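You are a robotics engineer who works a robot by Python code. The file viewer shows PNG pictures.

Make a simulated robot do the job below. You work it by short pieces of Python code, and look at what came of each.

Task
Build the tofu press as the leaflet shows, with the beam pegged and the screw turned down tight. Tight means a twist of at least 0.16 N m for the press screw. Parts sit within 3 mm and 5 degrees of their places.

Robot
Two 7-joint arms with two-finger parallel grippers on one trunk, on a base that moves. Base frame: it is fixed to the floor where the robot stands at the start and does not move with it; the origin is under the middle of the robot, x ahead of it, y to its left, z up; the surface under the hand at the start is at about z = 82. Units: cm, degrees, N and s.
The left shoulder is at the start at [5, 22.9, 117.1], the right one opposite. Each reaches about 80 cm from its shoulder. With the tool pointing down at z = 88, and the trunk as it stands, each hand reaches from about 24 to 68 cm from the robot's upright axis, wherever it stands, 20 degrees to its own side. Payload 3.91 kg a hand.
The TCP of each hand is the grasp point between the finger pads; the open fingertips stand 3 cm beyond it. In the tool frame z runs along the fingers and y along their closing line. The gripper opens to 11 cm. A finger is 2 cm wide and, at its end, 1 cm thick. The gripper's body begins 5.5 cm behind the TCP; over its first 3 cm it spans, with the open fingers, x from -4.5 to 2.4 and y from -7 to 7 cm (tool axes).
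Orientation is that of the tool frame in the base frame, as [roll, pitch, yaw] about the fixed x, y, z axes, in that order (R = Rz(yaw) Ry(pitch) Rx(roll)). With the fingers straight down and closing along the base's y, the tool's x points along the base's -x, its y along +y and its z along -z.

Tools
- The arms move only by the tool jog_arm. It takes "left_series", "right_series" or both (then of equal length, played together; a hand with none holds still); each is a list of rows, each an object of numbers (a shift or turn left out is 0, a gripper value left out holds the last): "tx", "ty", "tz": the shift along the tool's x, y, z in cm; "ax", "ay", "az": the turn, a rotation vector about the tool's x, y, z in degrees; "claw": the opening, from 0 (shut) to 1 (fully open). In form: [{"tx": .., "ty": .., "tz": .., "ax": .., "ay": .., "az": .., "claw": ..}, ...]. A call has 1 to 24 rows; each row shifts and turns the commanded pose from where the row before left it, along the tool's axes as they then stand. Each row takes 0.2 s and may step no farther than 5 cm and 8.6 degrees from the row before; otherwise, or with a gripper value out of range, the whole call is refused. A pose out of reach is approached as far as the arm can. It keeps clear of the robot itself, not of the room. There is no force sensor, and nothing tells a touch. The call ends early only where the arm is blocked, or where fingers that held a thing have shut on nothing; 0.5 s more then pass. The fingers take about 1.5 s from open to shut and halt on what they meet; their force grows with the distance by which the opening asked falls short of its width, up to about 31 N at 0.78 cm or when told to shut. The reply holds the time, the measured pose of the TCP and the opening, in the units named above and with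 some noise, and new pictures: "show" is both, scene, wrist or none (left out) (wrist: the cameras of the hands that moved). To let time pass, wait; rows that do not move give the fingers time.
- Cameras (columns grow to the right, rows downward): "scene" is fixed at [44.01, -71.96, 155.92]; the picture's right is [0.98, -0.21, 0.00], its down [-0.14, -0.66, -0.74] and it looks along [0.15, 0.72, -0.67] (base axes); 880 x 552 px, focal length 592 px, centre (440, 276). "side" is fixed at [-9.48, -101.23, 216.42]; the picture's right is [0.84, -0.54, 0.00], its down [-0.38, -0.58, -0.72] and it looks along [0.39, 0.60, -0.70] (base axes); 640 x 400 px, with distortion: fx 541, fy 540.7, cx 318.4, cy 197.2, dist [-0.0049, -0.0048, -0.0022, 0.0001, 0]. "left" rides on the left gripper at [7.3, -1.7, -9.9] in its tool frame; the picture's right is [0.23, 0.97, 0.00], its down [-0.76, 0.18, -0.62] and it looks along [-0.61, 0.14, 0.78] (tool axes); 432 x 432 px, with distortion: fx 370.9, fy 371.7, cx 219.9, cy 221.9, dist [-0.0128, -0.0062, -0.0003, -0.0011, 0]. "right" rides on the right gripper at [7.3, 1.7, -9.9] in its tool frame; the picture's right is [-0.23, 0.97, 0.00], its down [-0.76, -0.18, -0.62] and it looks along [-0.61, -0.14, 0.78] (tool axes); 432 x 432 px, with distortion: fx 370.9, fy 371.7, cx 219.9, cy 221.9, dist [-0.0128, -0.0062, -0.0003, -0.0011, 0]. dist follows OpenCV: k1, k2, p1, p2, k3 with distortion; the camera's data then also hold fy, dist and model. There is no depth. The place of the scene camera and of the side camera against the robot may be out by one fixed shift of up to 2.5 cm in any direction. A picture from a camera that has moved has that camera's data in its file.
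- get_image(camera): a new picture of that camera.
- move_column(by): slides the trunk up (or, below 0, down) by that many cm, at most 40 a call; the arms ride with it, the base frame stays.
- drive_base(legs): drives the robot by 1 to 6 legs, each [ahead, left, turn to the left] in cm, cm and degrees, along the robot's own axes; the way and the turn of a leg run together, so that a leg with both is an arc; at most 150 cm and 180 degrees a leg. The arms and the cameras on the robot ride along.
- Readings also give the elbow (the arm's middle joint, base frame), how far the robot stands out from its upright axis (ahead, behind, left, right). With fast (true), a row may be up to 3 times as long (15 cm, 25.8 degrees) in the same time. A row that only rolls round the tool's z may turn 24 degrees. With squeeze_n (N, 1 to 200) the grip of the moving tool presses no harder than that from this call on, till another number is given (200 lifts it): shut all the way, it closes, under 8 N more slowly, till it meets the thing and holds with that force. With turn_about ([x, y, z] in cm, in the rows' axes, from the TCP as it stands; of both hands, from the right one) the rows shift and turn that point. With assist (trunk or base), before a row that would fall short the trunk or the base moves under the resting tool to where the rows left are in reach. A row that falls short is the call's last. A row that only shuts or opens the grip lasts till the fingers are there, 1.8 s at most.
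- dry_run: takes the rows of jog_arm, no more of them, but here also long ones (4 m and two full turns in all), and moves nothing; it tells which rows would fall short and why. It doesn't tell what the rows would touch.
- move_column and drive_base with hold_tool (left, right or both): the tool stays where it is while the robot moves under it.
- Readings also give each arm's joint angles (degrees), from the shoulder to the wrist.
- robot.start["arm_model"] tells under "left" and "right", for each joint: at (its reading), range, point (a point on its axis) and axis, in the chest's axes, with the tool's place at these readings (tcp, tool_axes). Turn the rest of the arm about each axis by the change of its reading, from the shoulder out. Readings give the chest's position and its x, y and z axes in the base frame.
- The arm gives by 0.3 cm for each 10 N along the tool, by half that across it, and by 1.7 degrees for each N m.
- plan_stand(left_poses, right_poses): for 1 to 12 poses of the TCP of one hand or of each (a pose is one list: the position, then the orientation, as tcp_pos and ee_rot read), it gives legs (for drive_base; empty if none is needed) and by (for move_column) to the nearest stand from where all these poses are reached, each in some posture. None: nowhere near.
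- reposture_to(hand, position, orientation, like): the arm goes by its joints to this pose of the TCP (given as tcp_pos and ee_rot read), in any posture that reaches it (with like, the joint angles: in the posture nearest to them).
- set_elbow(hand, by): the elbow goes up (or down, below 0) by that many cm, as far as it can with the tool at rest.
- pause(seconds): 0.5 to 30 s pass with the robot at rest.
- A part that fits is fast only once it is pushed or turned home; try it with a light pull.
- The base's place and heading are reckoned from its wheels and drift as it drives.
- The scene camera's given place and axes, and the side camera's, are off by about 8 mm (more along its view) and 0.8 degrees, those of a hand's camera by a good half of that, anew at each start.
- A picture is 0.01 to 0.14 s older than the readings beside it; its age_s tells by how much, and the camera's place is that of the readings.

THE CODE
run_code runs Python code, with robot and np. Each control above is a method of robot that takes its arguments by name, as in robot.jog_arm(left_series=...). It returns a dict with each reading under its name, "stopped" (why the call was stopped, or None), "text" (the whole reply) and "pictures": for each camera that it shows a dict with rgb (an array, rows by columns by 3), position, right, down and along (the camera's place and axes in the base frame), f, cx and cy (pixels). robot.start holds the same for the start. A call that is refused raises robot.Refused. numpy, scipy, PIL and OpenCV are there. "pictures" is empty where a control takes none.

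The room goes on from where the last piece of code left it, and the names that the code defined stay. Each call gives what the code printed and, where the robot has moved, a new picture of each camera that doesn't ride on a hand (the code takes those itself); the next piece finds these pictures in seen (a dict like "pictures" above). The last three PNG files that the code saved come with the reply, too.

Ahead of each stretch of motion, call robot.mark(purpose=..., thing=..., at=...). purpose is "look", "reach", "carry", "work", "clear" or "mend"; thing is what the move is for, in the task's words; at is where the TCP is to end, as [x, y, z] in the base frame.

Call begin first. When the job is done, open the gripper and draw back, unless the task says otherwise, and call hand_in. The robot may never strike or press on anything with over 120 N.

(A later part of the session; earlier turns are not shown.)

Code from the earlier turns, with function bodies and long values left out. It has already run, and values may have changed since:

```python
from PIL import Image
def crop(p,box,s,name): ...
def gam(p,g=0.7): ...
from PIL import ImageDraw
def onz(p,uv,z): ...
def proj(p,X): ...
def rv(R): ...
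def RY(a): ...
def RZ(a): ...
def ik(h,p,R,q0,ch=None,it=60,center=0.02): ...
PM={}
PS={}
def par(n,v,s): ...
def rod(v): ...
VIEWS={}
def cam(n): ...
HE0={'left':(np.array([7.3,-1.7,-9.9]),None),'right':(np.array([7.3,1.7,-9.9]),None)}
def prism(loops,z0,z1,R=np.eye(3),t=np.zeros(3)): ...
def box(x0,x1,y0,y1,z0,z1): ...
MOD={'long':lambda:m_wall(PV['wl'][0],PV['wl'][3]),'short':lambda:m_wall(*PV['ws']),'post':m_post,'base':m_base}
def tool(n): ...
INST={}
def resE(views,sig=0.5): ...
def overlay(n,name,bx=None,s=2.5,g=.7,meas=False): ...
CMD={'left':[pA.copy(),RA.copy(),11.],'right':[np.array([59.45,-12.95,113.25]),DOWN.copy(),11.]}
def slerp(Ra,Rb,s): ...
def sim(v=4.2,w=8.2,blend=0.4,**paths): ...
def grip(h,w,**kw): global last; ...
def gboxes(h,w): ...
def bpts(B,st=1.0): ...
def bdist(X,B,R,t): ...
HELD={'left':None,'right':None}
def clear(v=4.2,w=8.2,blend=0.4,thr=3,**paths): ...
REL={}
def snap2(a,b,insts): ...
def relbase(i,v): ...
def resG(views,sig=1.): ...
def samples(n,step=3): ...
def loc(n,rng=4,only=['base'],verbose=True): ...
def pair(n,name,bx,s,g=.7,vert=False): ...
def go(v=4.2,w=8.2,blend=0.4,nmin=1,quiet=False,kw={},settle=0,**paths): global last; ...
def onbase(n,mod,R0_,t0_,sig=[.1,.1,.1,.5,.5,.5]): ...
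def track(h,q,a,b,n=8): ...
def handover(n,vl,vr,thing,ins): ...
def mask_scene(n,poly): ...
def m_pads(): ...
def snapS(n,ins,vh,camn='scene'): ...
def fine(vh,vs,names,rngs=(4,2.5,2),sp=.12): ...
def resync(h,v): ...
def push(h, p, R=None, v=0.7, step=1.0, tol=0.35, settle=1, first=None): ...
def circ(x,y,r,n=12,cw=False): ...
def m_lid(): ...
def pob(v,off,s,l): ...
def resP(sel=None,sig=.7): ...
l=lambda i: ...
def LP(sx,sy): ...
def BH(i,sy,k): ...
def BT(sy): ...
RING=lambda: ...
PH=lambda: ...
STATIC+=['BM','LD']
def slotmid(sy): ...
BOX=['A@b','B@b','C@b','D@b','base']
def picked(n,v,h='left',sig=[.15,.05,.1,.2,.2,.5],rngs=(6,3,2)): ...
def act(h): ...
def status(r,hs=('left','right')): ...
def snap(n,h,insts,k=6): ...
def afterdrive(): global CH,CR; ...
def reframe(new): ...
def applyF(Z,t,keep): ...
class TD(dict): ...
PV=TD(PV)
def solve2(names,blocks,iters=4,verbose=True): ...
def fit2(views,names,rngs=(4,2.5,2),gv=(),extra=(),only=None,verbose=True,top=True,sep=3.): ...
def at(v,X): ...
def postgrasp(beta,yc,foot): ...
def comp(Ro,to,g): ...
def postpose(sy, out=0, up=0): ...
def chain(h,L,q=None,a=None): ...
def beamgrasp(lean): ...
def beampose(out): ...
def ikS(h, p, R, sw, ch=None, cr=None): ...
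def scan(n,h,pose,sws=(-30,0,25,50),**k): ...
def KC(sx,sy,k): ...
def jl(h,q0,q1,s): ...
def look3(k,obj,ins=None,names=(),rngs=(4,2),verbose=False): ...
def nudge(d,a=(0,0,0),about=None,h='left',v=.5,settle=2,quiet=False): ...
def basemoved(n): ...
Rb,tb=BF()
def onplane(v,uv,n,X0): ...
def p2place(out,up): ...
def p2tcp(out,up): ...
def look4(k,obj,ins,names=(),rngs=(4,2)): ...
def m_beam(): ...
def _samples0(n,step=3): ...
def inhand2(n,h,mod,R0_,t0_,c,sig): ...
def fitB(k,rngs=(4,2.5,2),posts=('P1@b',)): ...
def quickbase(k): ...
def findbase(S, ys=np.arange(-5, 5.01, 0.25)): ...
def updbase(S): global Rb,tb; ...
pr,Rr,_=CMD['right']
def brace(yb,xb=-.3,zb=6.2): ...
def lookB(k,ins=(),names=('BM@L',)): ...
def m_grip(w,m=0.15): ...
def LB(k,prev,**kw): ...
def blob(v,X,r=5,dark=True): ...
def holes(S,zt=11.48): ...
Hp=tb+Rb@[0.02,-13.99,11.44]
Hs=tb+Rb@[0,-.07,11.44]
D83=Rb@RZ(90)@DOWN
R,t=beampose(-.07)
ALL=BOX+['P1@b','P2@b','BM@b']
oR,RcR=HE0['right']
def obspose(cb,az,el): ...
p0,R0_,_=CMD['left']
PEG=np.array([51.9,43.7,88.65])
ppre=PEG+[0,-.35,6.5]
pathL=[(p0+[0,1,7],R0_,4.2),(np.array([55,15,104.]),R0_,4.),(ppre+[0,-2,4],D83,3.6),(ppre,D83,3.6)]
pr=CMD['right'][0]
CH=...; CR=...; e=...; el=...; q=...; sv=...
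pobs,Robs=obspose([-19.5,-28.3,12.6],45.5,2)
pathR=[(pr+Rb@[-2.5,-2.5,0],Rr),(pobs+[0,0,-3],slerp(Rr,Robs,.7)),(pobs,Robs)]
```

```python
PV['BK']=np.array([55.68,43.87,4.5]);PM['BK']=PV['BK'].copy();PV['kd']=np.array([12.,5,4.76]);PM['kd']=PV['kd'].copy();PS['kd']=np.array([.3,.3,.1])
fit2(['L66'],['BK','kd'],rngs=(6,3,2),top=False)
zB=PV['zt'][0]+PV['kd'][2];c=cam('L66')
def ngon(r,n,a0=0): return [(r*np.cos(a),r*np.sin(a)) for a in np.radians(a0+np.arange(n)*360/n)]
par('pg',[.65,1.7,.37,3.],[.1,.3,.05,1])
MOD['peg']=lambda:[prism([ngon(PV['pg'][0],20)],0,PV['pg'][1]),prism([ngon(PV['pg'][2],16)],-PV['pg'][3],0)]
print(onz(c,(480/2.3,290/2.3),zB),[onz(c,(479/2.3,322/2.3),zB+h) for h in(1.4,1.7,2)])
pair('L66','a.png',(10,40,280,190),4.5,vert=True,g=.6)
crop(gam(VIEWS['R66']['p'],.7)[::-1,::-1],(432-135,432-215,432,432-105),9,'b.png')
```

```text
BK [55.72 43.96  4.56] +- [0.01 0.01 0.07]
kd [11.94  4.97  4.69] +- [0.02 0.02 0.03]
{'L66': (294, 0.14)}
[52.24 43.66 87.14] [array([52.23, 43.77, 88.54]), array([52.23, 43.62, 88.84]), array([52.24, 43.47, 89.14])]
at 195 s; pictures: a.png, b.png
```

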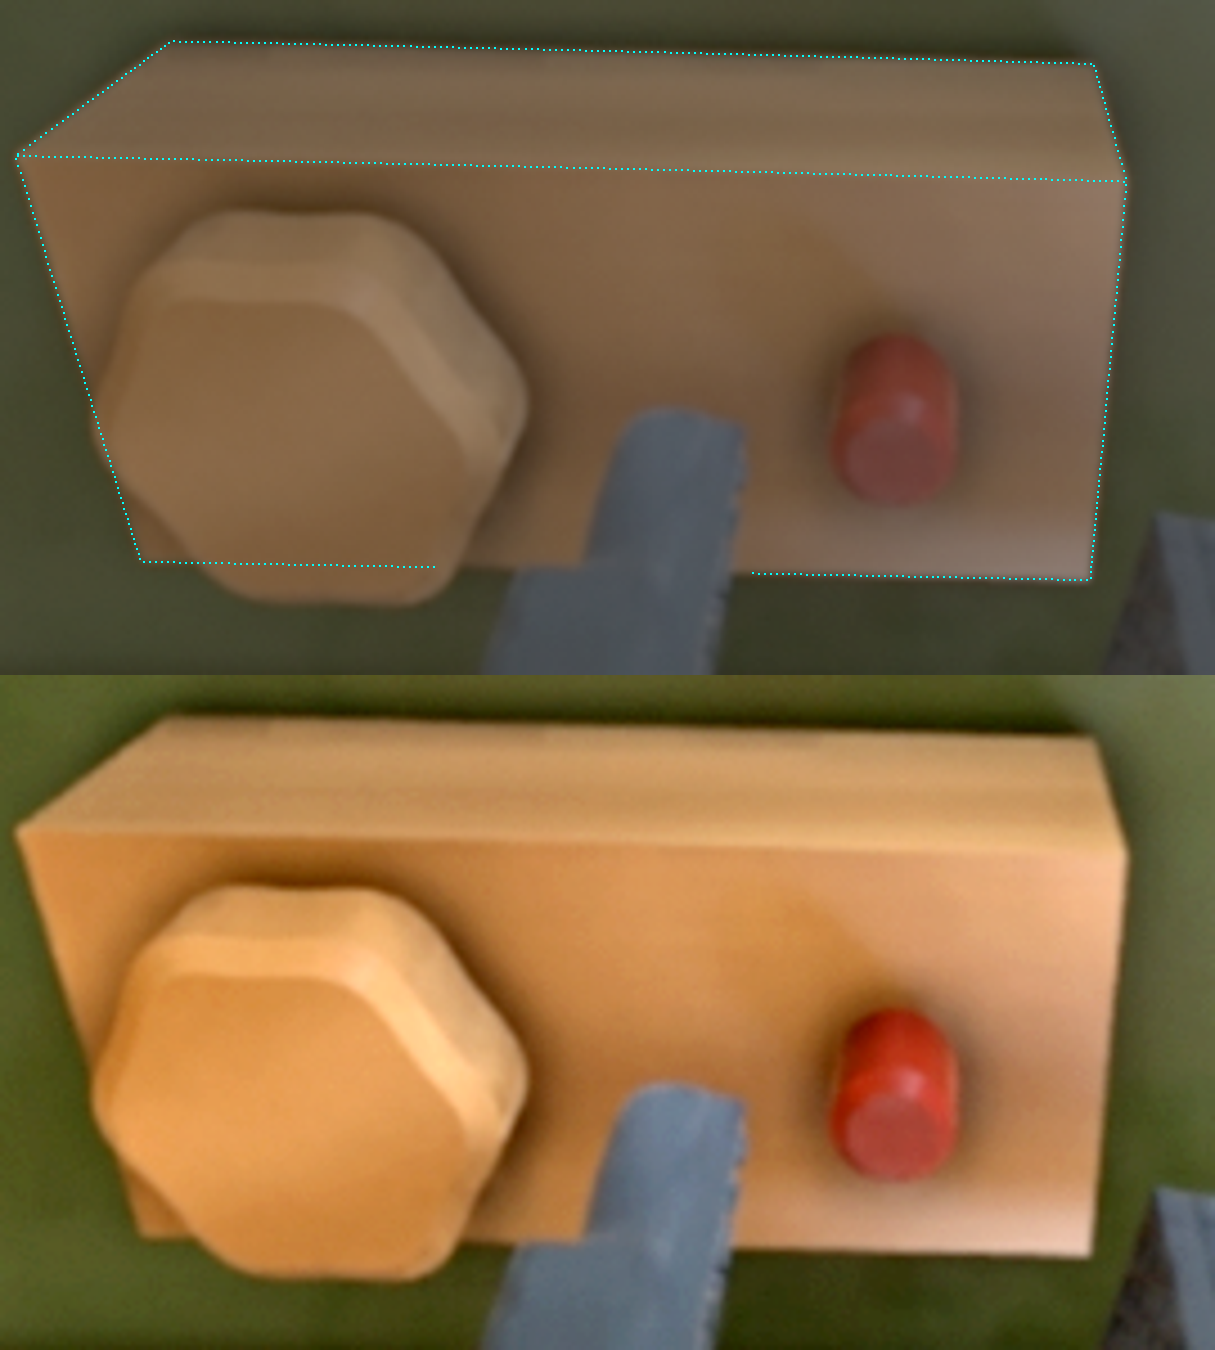

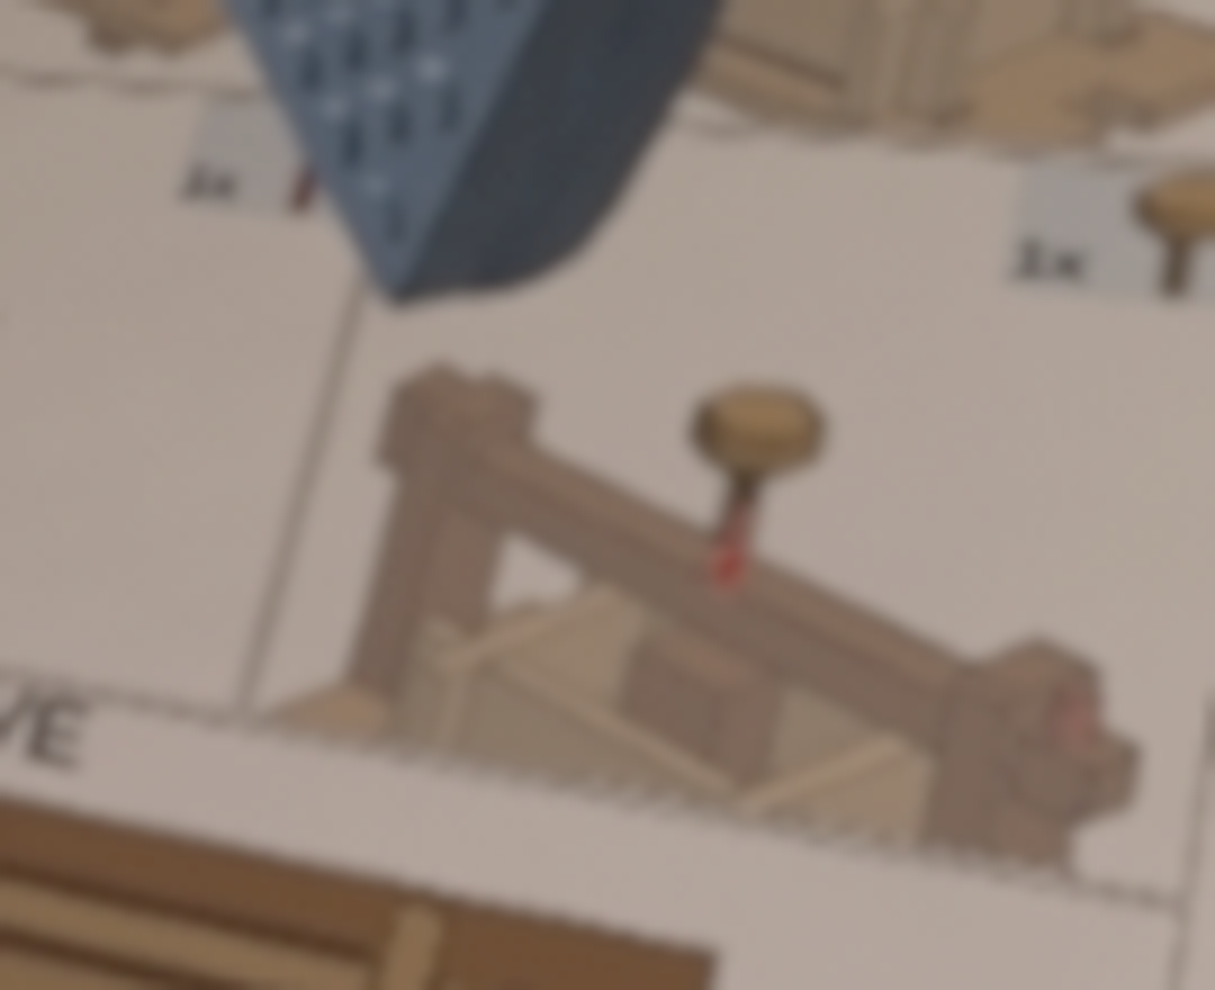

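```python
par('pg',[.6,1.55,.37,3.],[.05,.2,.05,1]);par('PG',[52.24,43.67,zB],[.3,.3,.01]);INST['PG']=('peg',lambda v:(np.eye(3),PV['PG']))
par('sc',[2.15,1.35,.55,4.3],[.2,.3,.1,1]);MOD['screw']=lambda:[prism([ngon(PV['sc'][0],6)],0,PV['sc'][1]),prism([ngon(PV['sc'][2],16)],-PV['sc'][3],0)]
par('SC',[58.7,44.2,zB,4.56],[.3,.3,.05,5]);INST['SC']=('screw',lambda v:(RZ(PV['SC'][3]),PV['SC'][:3]))
VIEWS['L66']['insts']=['BK','PG','SC'];fit2(['L66'],['PG','pg','SC','sc'],rngs=(5,3,2),top=False);overlay('L66','a.png',(10,40,280,190),4.5)
pg=PV['PG']+D83[:,0]*.38+[0,0,3.25];Rt,pt=tool('L66');off=pt-CMD['left'][0];print(pg,off)
pg1=pg-off*[1,.7,.8]
robot.mark(purpose='reach',thing='peg',at=pg.tolist())
go(left=[(pg1+[0,0,2],D83,3.),(pg1,D83,2.8)],v=1.8,settle=2)
snap('L67','left',['BK','PG','SC']);PS['v_L67'][:3]=.15;fit2(['L67'],['v_L67'],rngs=(5,3,2),top=False);overlay('L67','b.png',s=2.3)
Rt,pt=tool('L67');print(Rt.T@(PV['PG']-pt))
```

```text
PG [52.14 43.66 87.14] +- [0.04 0.28 0.01]
pg [0.6  1.55 0.37 3.  ] +- [0.03 0.2  0.05 1.  ]
SC [58.76 44.31 87.15  4.17] +- [0.02 0.03 0.05 0.55]
sc [2.33 1.44 0.55 4.3 ] +- [0.01 0.04 0.1  1.  ]
{'L66': (403, 0.17)}
[52.09 43.28 90.39] [ 0.   -0.21 -0.19]
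left p [52.03 43.48 90.38] err [-0.06  0.06 -0.16] fk err [-0.06 -0.03 -0.17] rot err [-0.05  0.41  0.01] w 2.9 
   q [104.9, 118.1, -113.9, 117.2, -101.0, 84.1, -83.7] elbow [22.8, 48.68, 112.99]
t 196.0 chest [18.97, -3.07, 117.19] stopped None
v_L67 [ 0.01 -0.04 -0.08 -0.08  0.03 -0.05] +- [0.01 0.01 0.01 0.04 0.05 0.04]
{'L67': (424, 0.37)}
[-0.32 -0.06  3.17]
at 196 s; pictures: scene, side, a.png, b.png
```

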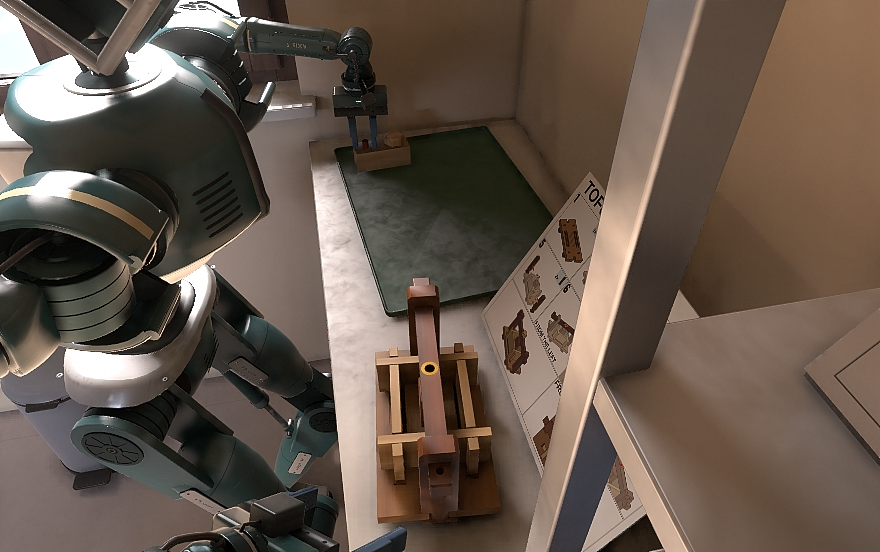

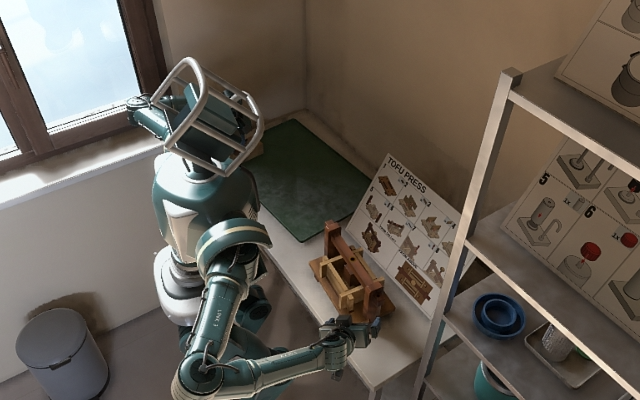

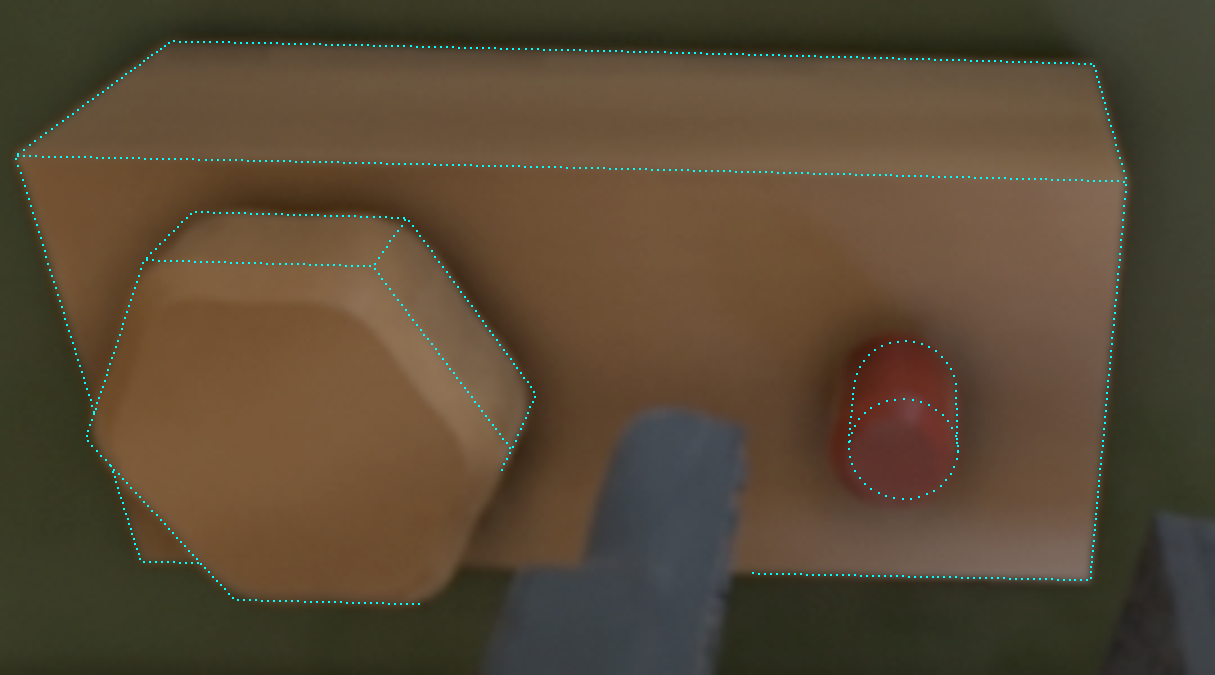

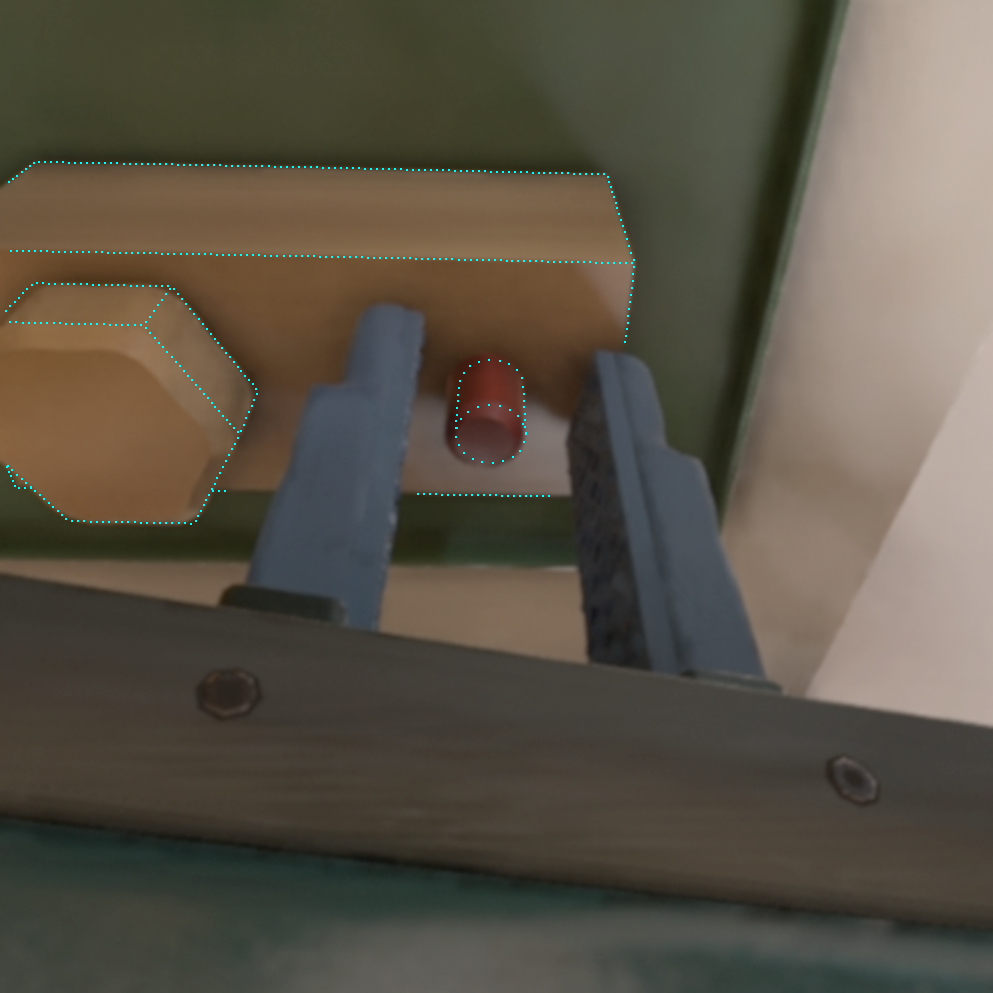

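```python
PV['PG'][0]=52.24;PV['pg'][:2]=[.7,1.55];PM['pg']=PV['pg'].copy()
p=CMD['left'][0]-D83[:,1]*.15+D83[:,0]*.04+[0,0,.04]
go(left=[(p,D83,2.0)],quiet=True)
grip('left',0)
robot.mark(purpose='carry',thing='peg to the beam hole',at=(Hp+[0,-.35,3.2]).tolist())
go(left=[(p+[0,0,5.5],D83)],v=1.3,settle=1)
inhand2('PG@L','left','peg',np.diag([1.,-1,-1]),[-.35,0,3.2],[-.35,0,2.4],[.15,.05,.15,.5,1.5,.01])
snap('L68','left',['BK','SC','PG@L']);pair('L68','a.png',(130,60,290,240),4.3)
snap('S68','scene',['BK','SC','PG@L'],10);VIEWS['S68']['other']=lambda:tool('L68');pair('S68','b.png',(335,95,415,175),9,g=.55)
```

```text
left p [52.17 43.42 90.4 ] err [-0.06  0.05 -0.18] fk err [-0.07 -0.01 -0.17] rot err [-0.05  0.41  0.01] w 1.24 
   q [105.0, 117.9, -113.9, 117.1, -100.9, 84.1, -83.6] elbow [22.9, 48.63, 112.96]
t 197.8 chest [18.97, -3.07, 117.19] stopped None
left p [52.15 43.56 95.93] err [-0.08  0.19 -0.15] fk err [-0.09  0.08  0.07] rot err [-0.05  0.41  0.01] w 1.24 
   q [105.6, 118.3, -103.1, 118.8, -96.0, 94.5, -83.8] elbow [22.63, 48.41, 112.9]
t 199.4 chest [19.13, -3.07, 116.98] stopped None
at 199 s; pictures: scene, side, a.png, b.png
```

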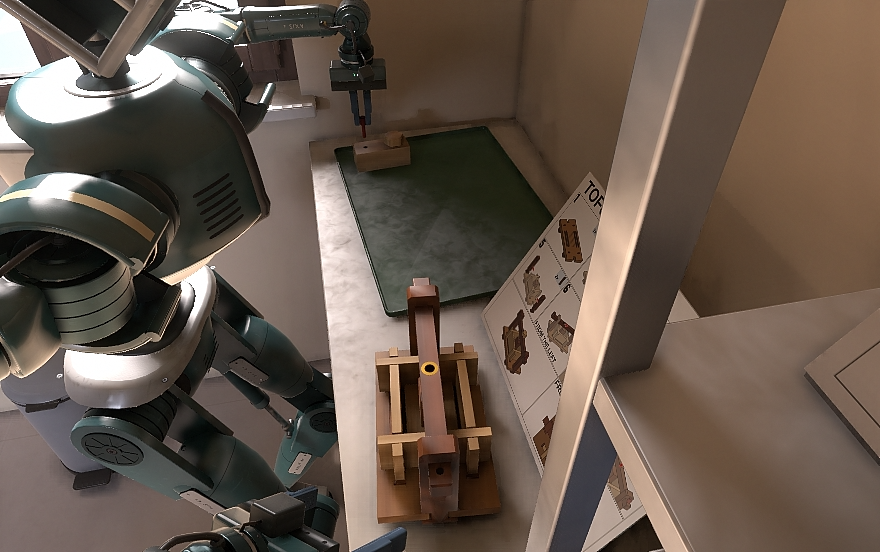

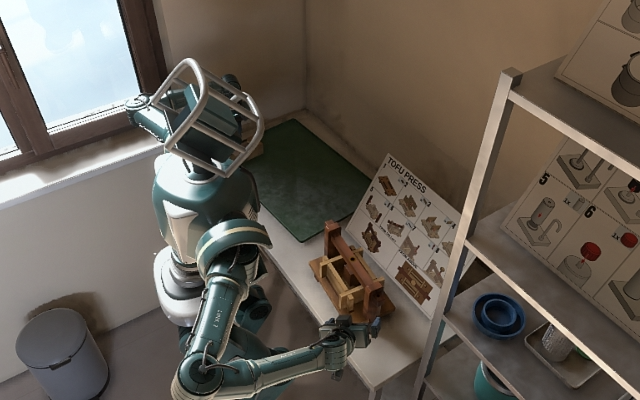

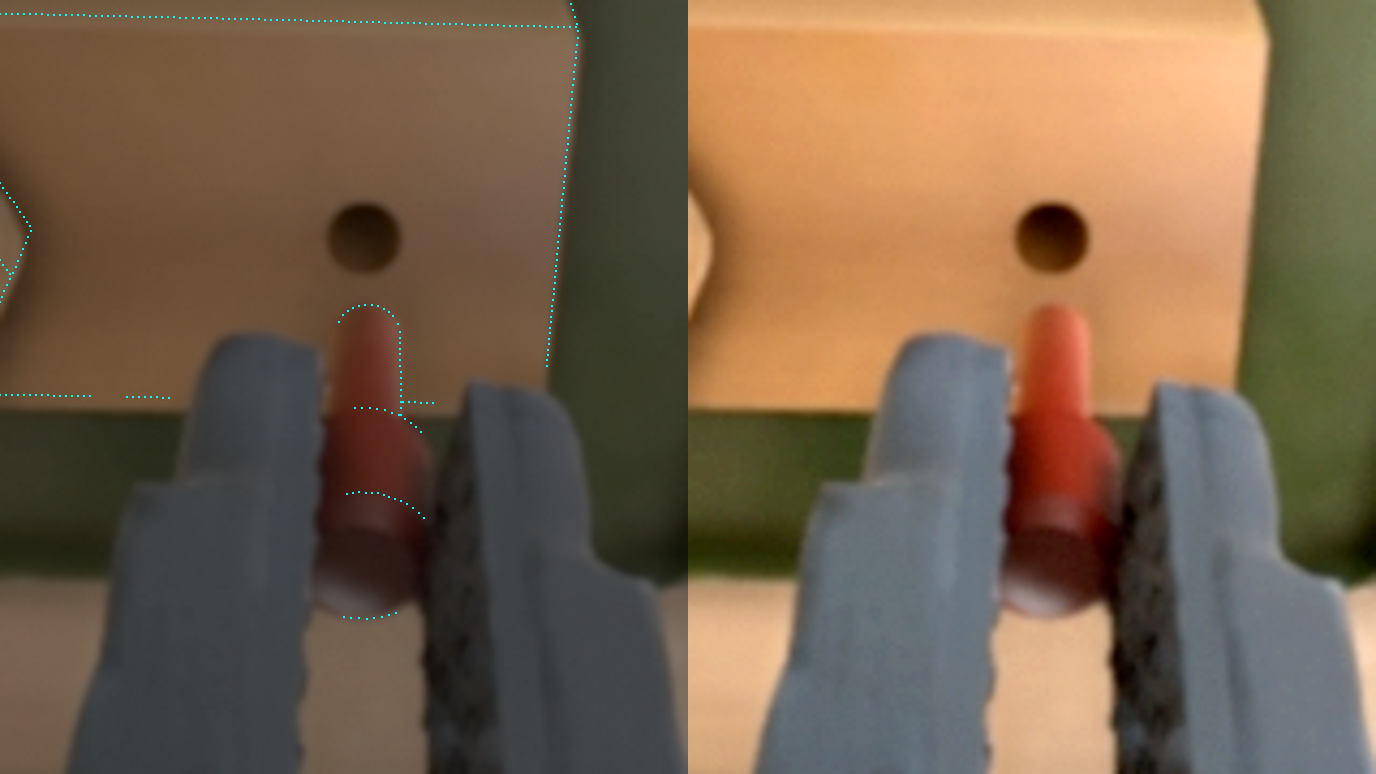

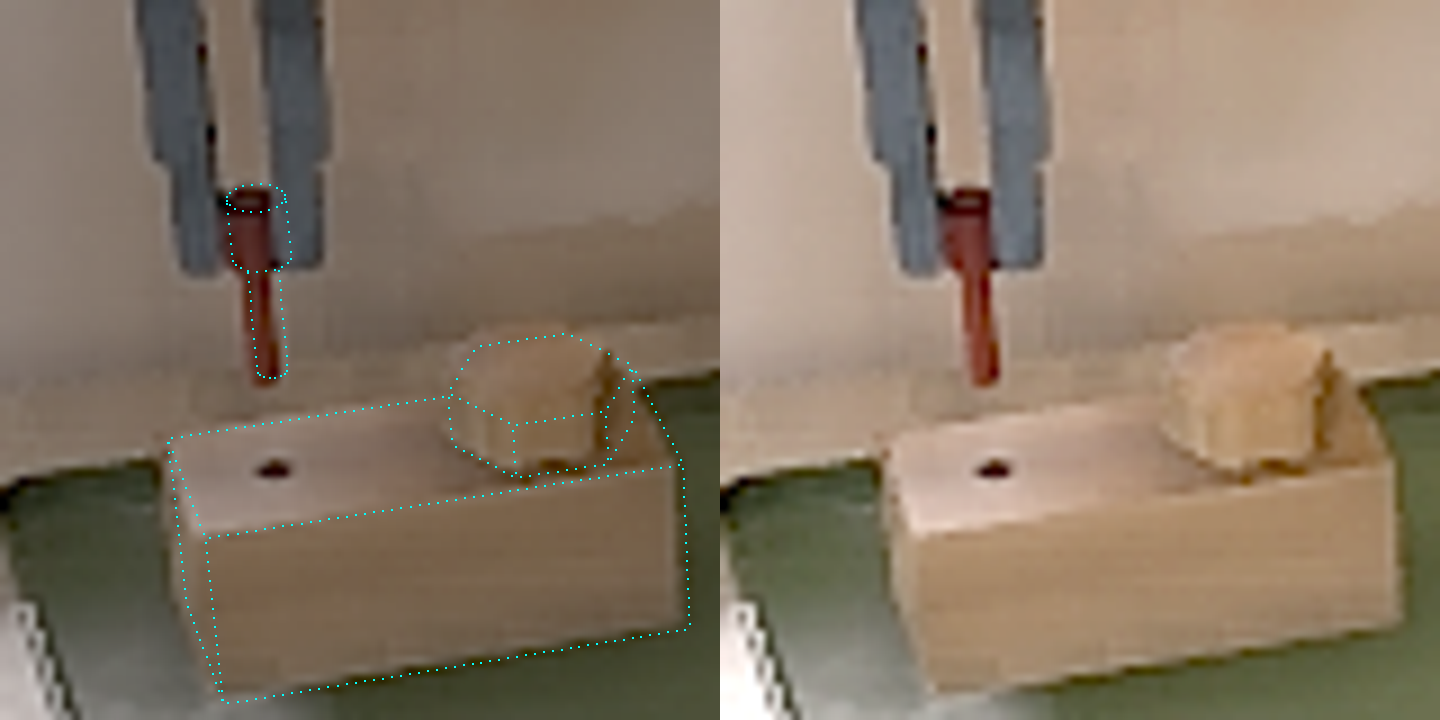

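```python
PV['pg'][2:]=[.38,3.15];PM['pg']=PV['pg'].copy();HELD['left']=('peg',*REL['PG@L']())
p0=CMD['left'][0];Rpre=RZ(17.7)@D83
path=[(p0+[.5,-3,5],D83),(np.array([58,10,108.]),slerp(D83,Rpre,.5)),(np.array([59.4,-25.6,108.]),Rpre)]
sim(left=path);clear(left=path,thr=6)
go(left=path)
r=robot.drive_base(legs=[[1.4,-4.8,-17.7]],hold_tool='right');last=r;print(r['text'])
```

```text
rows 19
left end [107. -12. -94.  62. -72.  92.   6.] min [ 105.  -12. -100.   62.  -94.   90.  -81.] max [107. 117. -89. 133. -72. 102.  10.] err 0.0 elbow [ 55.1    4.12 125.59]
every row is in reach
clearance {('left:held', 'block'): (1.67, '1/36'), ('left', 'block'): (5.02, '1/36'), ('left:held', 'P1@b'): (4.05, '30/36'), ('left:held', 'BM@b'): (4.78, '29/36')}
left p [ 59.23 -25.6  107.83] err [-0.17  0.   -0.17] fk err [-0.22  0.   -0.13] rot err [-0.08 -0.12 -0.19] w 1.24 
   q [106.6, -11.6, -93.8, 62.3, -72.4, 91.4, 6.4] elbow [55.13, 4.05, 125.73]
t 203.7 chest [19.05, -3.09, 116.91] stopped None
t: 206.6
left_tcp_pos: [49.83, -42.04, 107.89]
left_ee_rot: [-180.0, 0.0, -97.6]
left_width: 1.24
left_joint angles: [106.6, -11.5, -93.8, 62.3, -72.4, 91.4, 6.4]
left_elbow: [55.21, -12.31, 125.52]
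right_tcp_pos: [39.06, -45.64, 97.76]
right_ee_rot: [-155.2, 49.3, -114.6]
right_width: 10.93
right_joint angles: [71.1, 89.7, -88.6, 130.2, -64.4, 30.7, 113.1]
right_elbow: [-2.31, -58.19, 116.36]
trunk travel left (down, up): [-39.0, 11.3]
robot x, y, heading: [18.81, -8.31, -30.5]
stands out: [51.0, 29.5, 29.5, 60.1]
chest position: [18.6, -7.99, 117.07]
chest axes: [[0.8622, -0.5066, -0.0002], [0.5066, 0.8622, 0.0001], [0.0001, -0.0002, 1.0]]
at 207 s; pictures: scene, side
```

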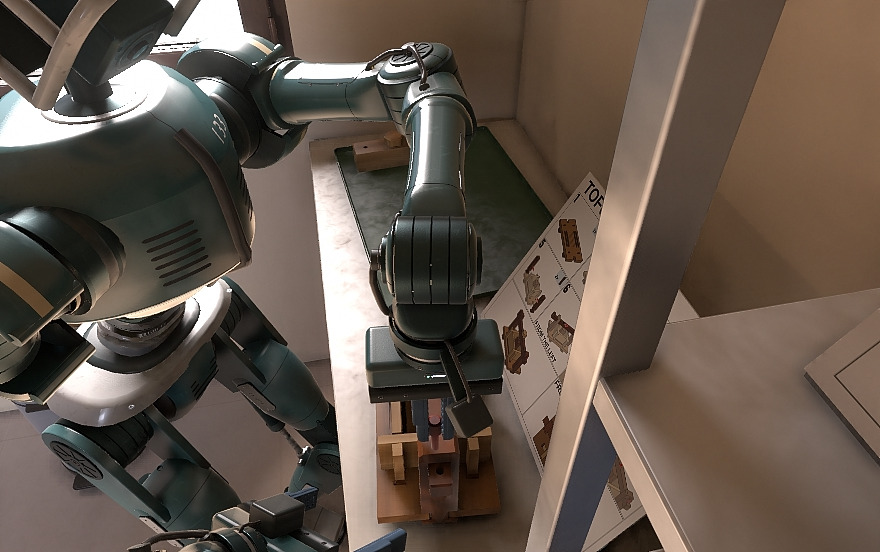

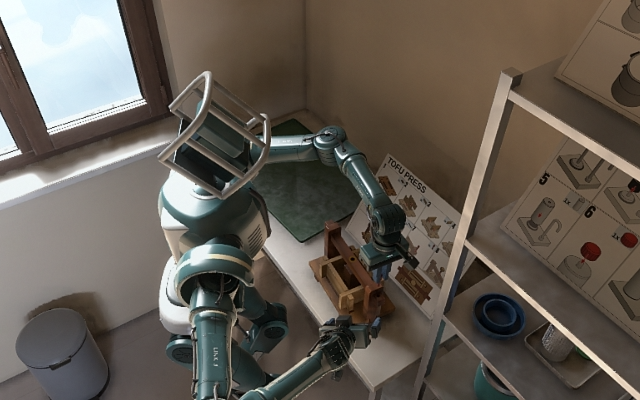

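```python
afterdrive()
def lookP(k,obj,rngs=(4,2),names=()):
    L,Rn,S=f'L{k}',f'R{k}',f'S{k}';ins=ALL+[obj]
    snap2(L,Rn,ins);snap(S,'scene',ins,8);VIEWS[S]['other']=lambda:tool(L);VIEWS[S]['extra']=[(m_grip(last['left_width']),*tool(L)),([box(*b) for b in gboxes('left',1)[:4]],*tool(L))]
    for n,c in((L,'left'),(Rn,'right')):
        PS['v_'+n]=np.array([.3,.3,.2,.15,.15,.3]);PV['v_'+n]=LV6[c].copy();PM['v_'+n]=LV6[c].copy()
    fit2([L,Rn],['v_'+L,'v_'+Rn]+list(names),rngs=rngs,top=False,verbose=False,only=ALL)
    LV6['left']=PV['v_'+L].copy();LV6['right']=PV['v_'+Rn].copy()
    print(k,LV6,{n:(len(VIEWS[n]['m']['k']),round(float(np.median(abs(resE([n],1))))*1.48,2)) for n in(L,Rn)})
LV6=dict(left=np.array([0,.1,0,0,0,0.]),right=PV['v_R66'].copy())
lookP(69,'PG@L',rngs=(10,6,3,2))
overlay('L69','a.png',s=2.3);overlay('R69','b.png',s=2.3);pair('S69','c.png',(400,390,480,500),8)
```

```text
[[ 18.6   -7.99 117.07]
 [ 18.56  -8.13 117.13]
 [ 18.65  -8.02 117.11]
 [ 18.65  -7.98 116.92]
 [ 18.42  -7.98 117.06]]
CH [ 18.58  -8.02 117.06]
69 {'left': array([0.22, 0.08, 0.01, 0.04, 0.03, 0.52]), 'right': array([ 0.24, -0.02, -0.06,  0.05,  0.06,  0.27])} {'L69': (488, 0.4), 'R69': (1026, 0.4)}
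at 207 s; pictures: a.png, b.png, c.png
```

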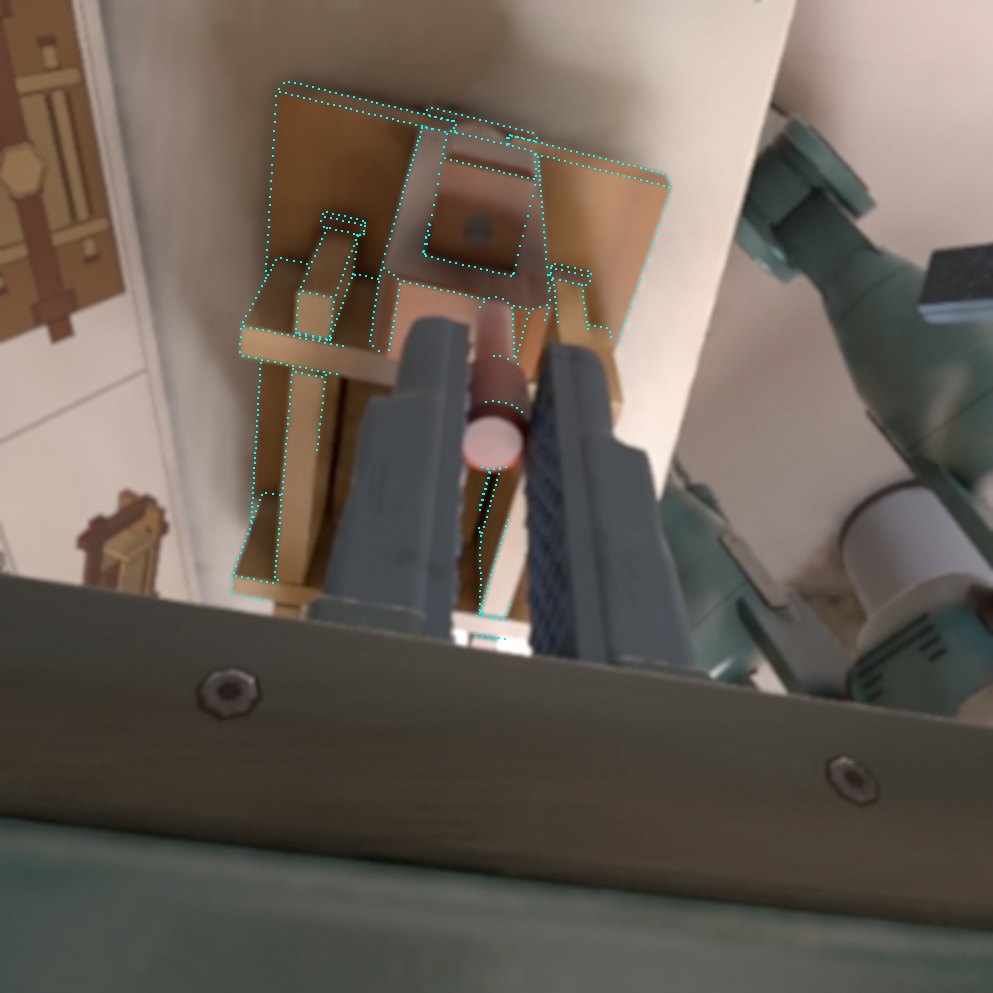

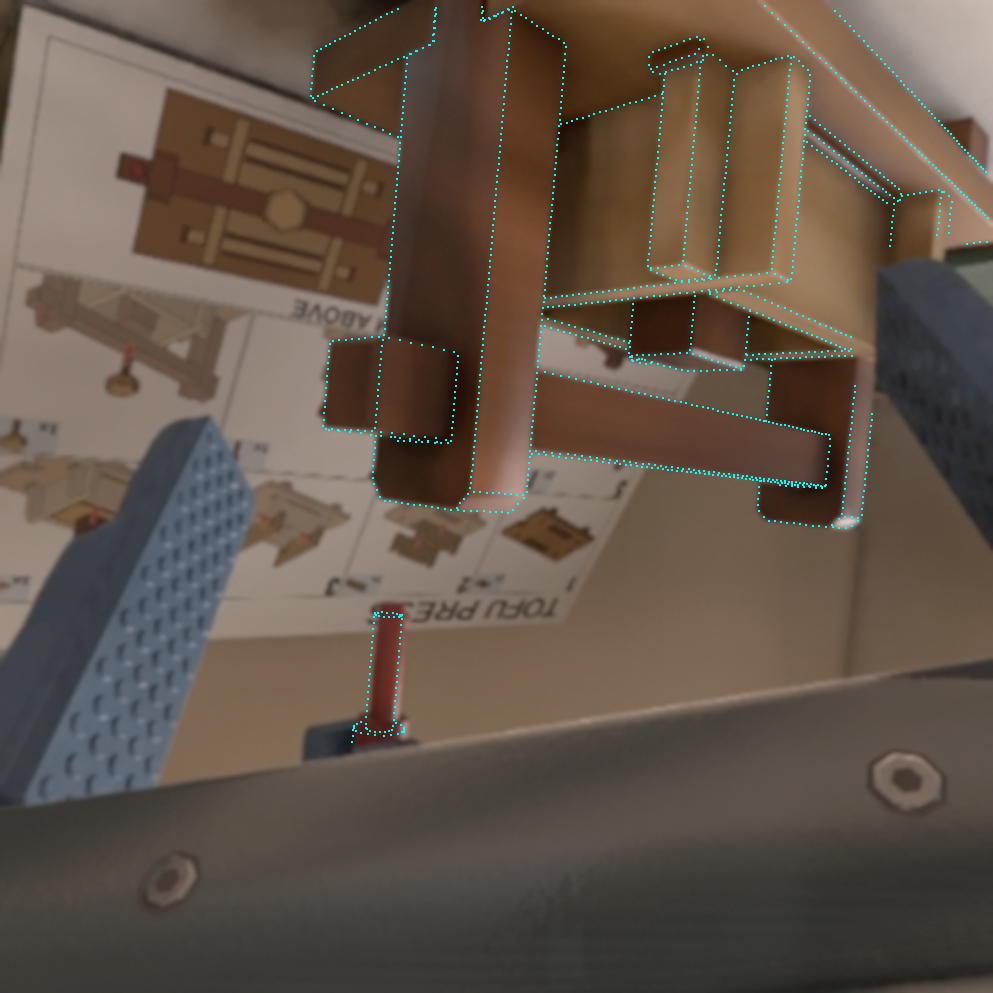

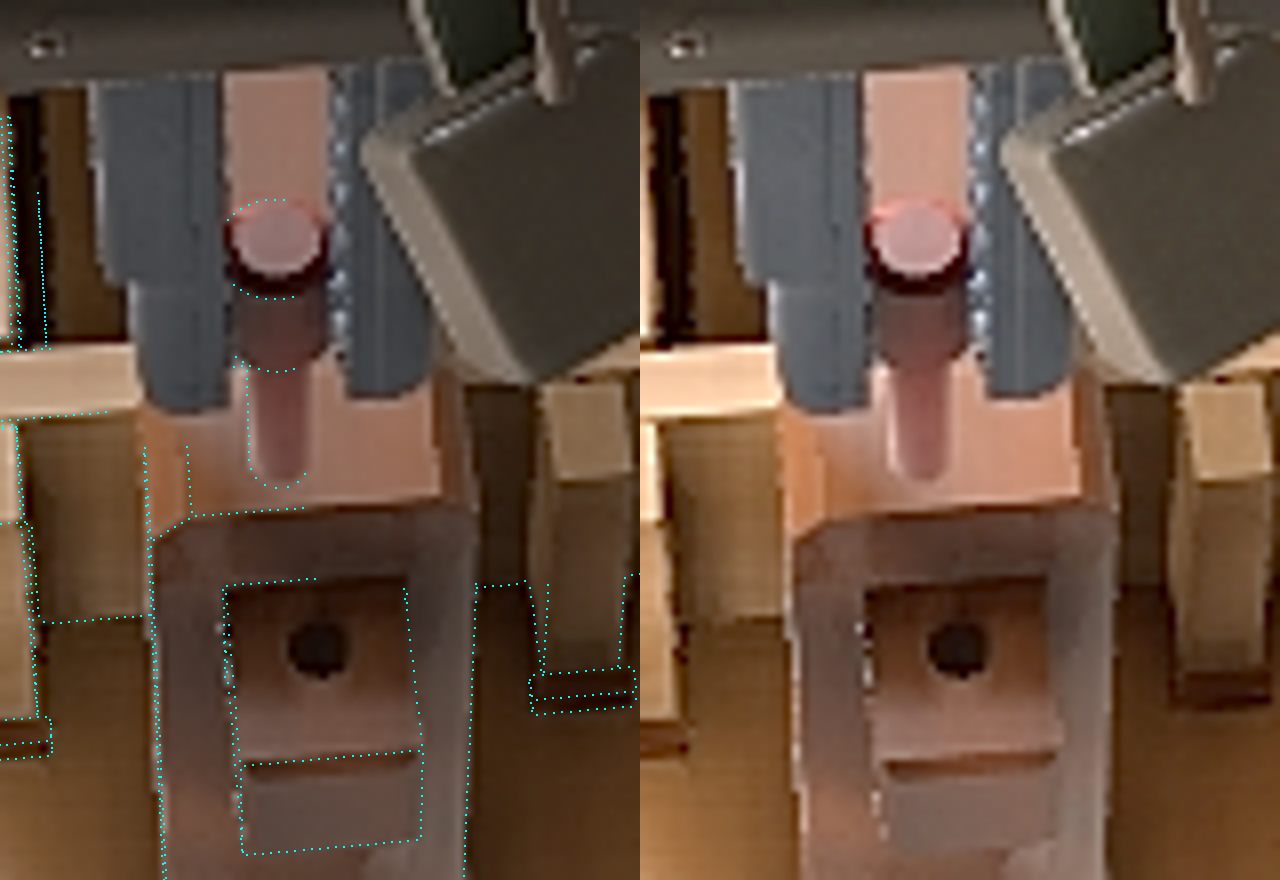

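```python
PV['pg'][3]=PM['pg'][3]=3.35
fit2(['L69','R69','S69'],['PG@L'],rngs=(3,2),top=False,only=['PG@L'])
Hp=tb+Rb@[0.0,-13.98,11.44]
def pegtip(L): R,t=INST['PG@L'][1](L);return t-R[:,2]*PV['pg'][3],R
def aimpeg(L,h):
    X,R=pegtip(L);Rt,pt=tool(L);a=np.cross(R[:,2],[0,0,1.]);yaw=np.degrees(rv(D83@Rt.T))[2];Q=rod(np.degrees(a)+[0,0,yaw])
    p,Rc,_=CMD['left'];return p+(Hp+[0,0,h]-(pt+Q@(X-pt))),Q@Rc
X,R=pegtip('L69');print(Rb.T@(X-Hp),np.degrees(Rb.T@R[:,2])[:2])
p1,R1_=aimpeg('L69',.45);print(p1-CMD['left'][0])
robot.mark(purpose='carry',thing='peg to the beam hole',at=(Hp+[0,-.35,3.2]).tolist())
go(left=[(p1+[0,0,2.5],R1_),(p1,R1_)],v=1.5,settle=2)
lookP(70,'PG@L');X,R=pegtip('L70');print(Rb.T@(X-Hp),np.degrees(Rb.T@R[:,2])[:2])
def circ(v,C,r): a=np.linspace(0,2*np.pi,40);return proj(cam(v),C+r*np.c_[np.cos(a),np.sin(a),0*a])
def pair2(v,name,X,hw,s,rings=(),g=.6):
    u=proj(cam(v),X).round().astype(int);bx=(u[0]-hw[0],u[1]-hw[1],u[0]+hw[0],u[1]+hw[1]);pair(v,name,bx,s,g);im=Image.open(name);d=ImageDraw.Draw(im)
    for C,r in rings:
        for a,b in (circ(v,C,r)+.5-bx[:2])*s: d.rectangle([a-.5,b-.5,a+.5,b+.5],fill=(255,255,0))
    im.save(name)
pair2('L70','a.png',Hp,(36,45),9,[(Hp,.42)]);pair2('R70','b.png',Hp+[0,0,1],(36,45),9,[(Hp,.42)]);pair2('S70','c.png',Hp+[0,0,1],(24,30),13,[(Hp,.42)])
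```

```text
PG@L [-0.04  0.01  0.01 -0.11 -0.47 -0.  ] +- [0.04 0.03 0.1  0.42 0.73 0.01]
{'L69': (5, 0.27), 'R69': (39, 1.15), 'S69': (4, 2.03)}
[-0.51 -0.08  4.71] [-0.03 -0.63]
[ 0.53  0.09 -4.25]
left p [ 50.34 -41.89 103.48] err [-0.04 -0.05 -0.08] fk err [-0.03 -0.06  0.05] rot err [ 0.12 -0.14 -0.26] w 1.24 
   q [102.6, -10.4, -96.5, 64.8, -75.1, 87.0, 7.0] elbow [56.05, -12.17, 123.12]
t 208.1 chest [18.59, -7.97, 117.07] stopped None
70 {'left': array([ 0.35,  0.07, -0.03,  0.17,  0.13,  0.46]), 'right': array([ 0.27, -0.01, -0.06,  0.05,  0.06,  0.28])} {'L70': (419, 0.44), 'R70': (1014, 0.39)}
[ 0.07 -0.    0.41] [ 0.18 -0.17]
at 208 s; pictures: scene, side, a.png, b.png, c.png
```

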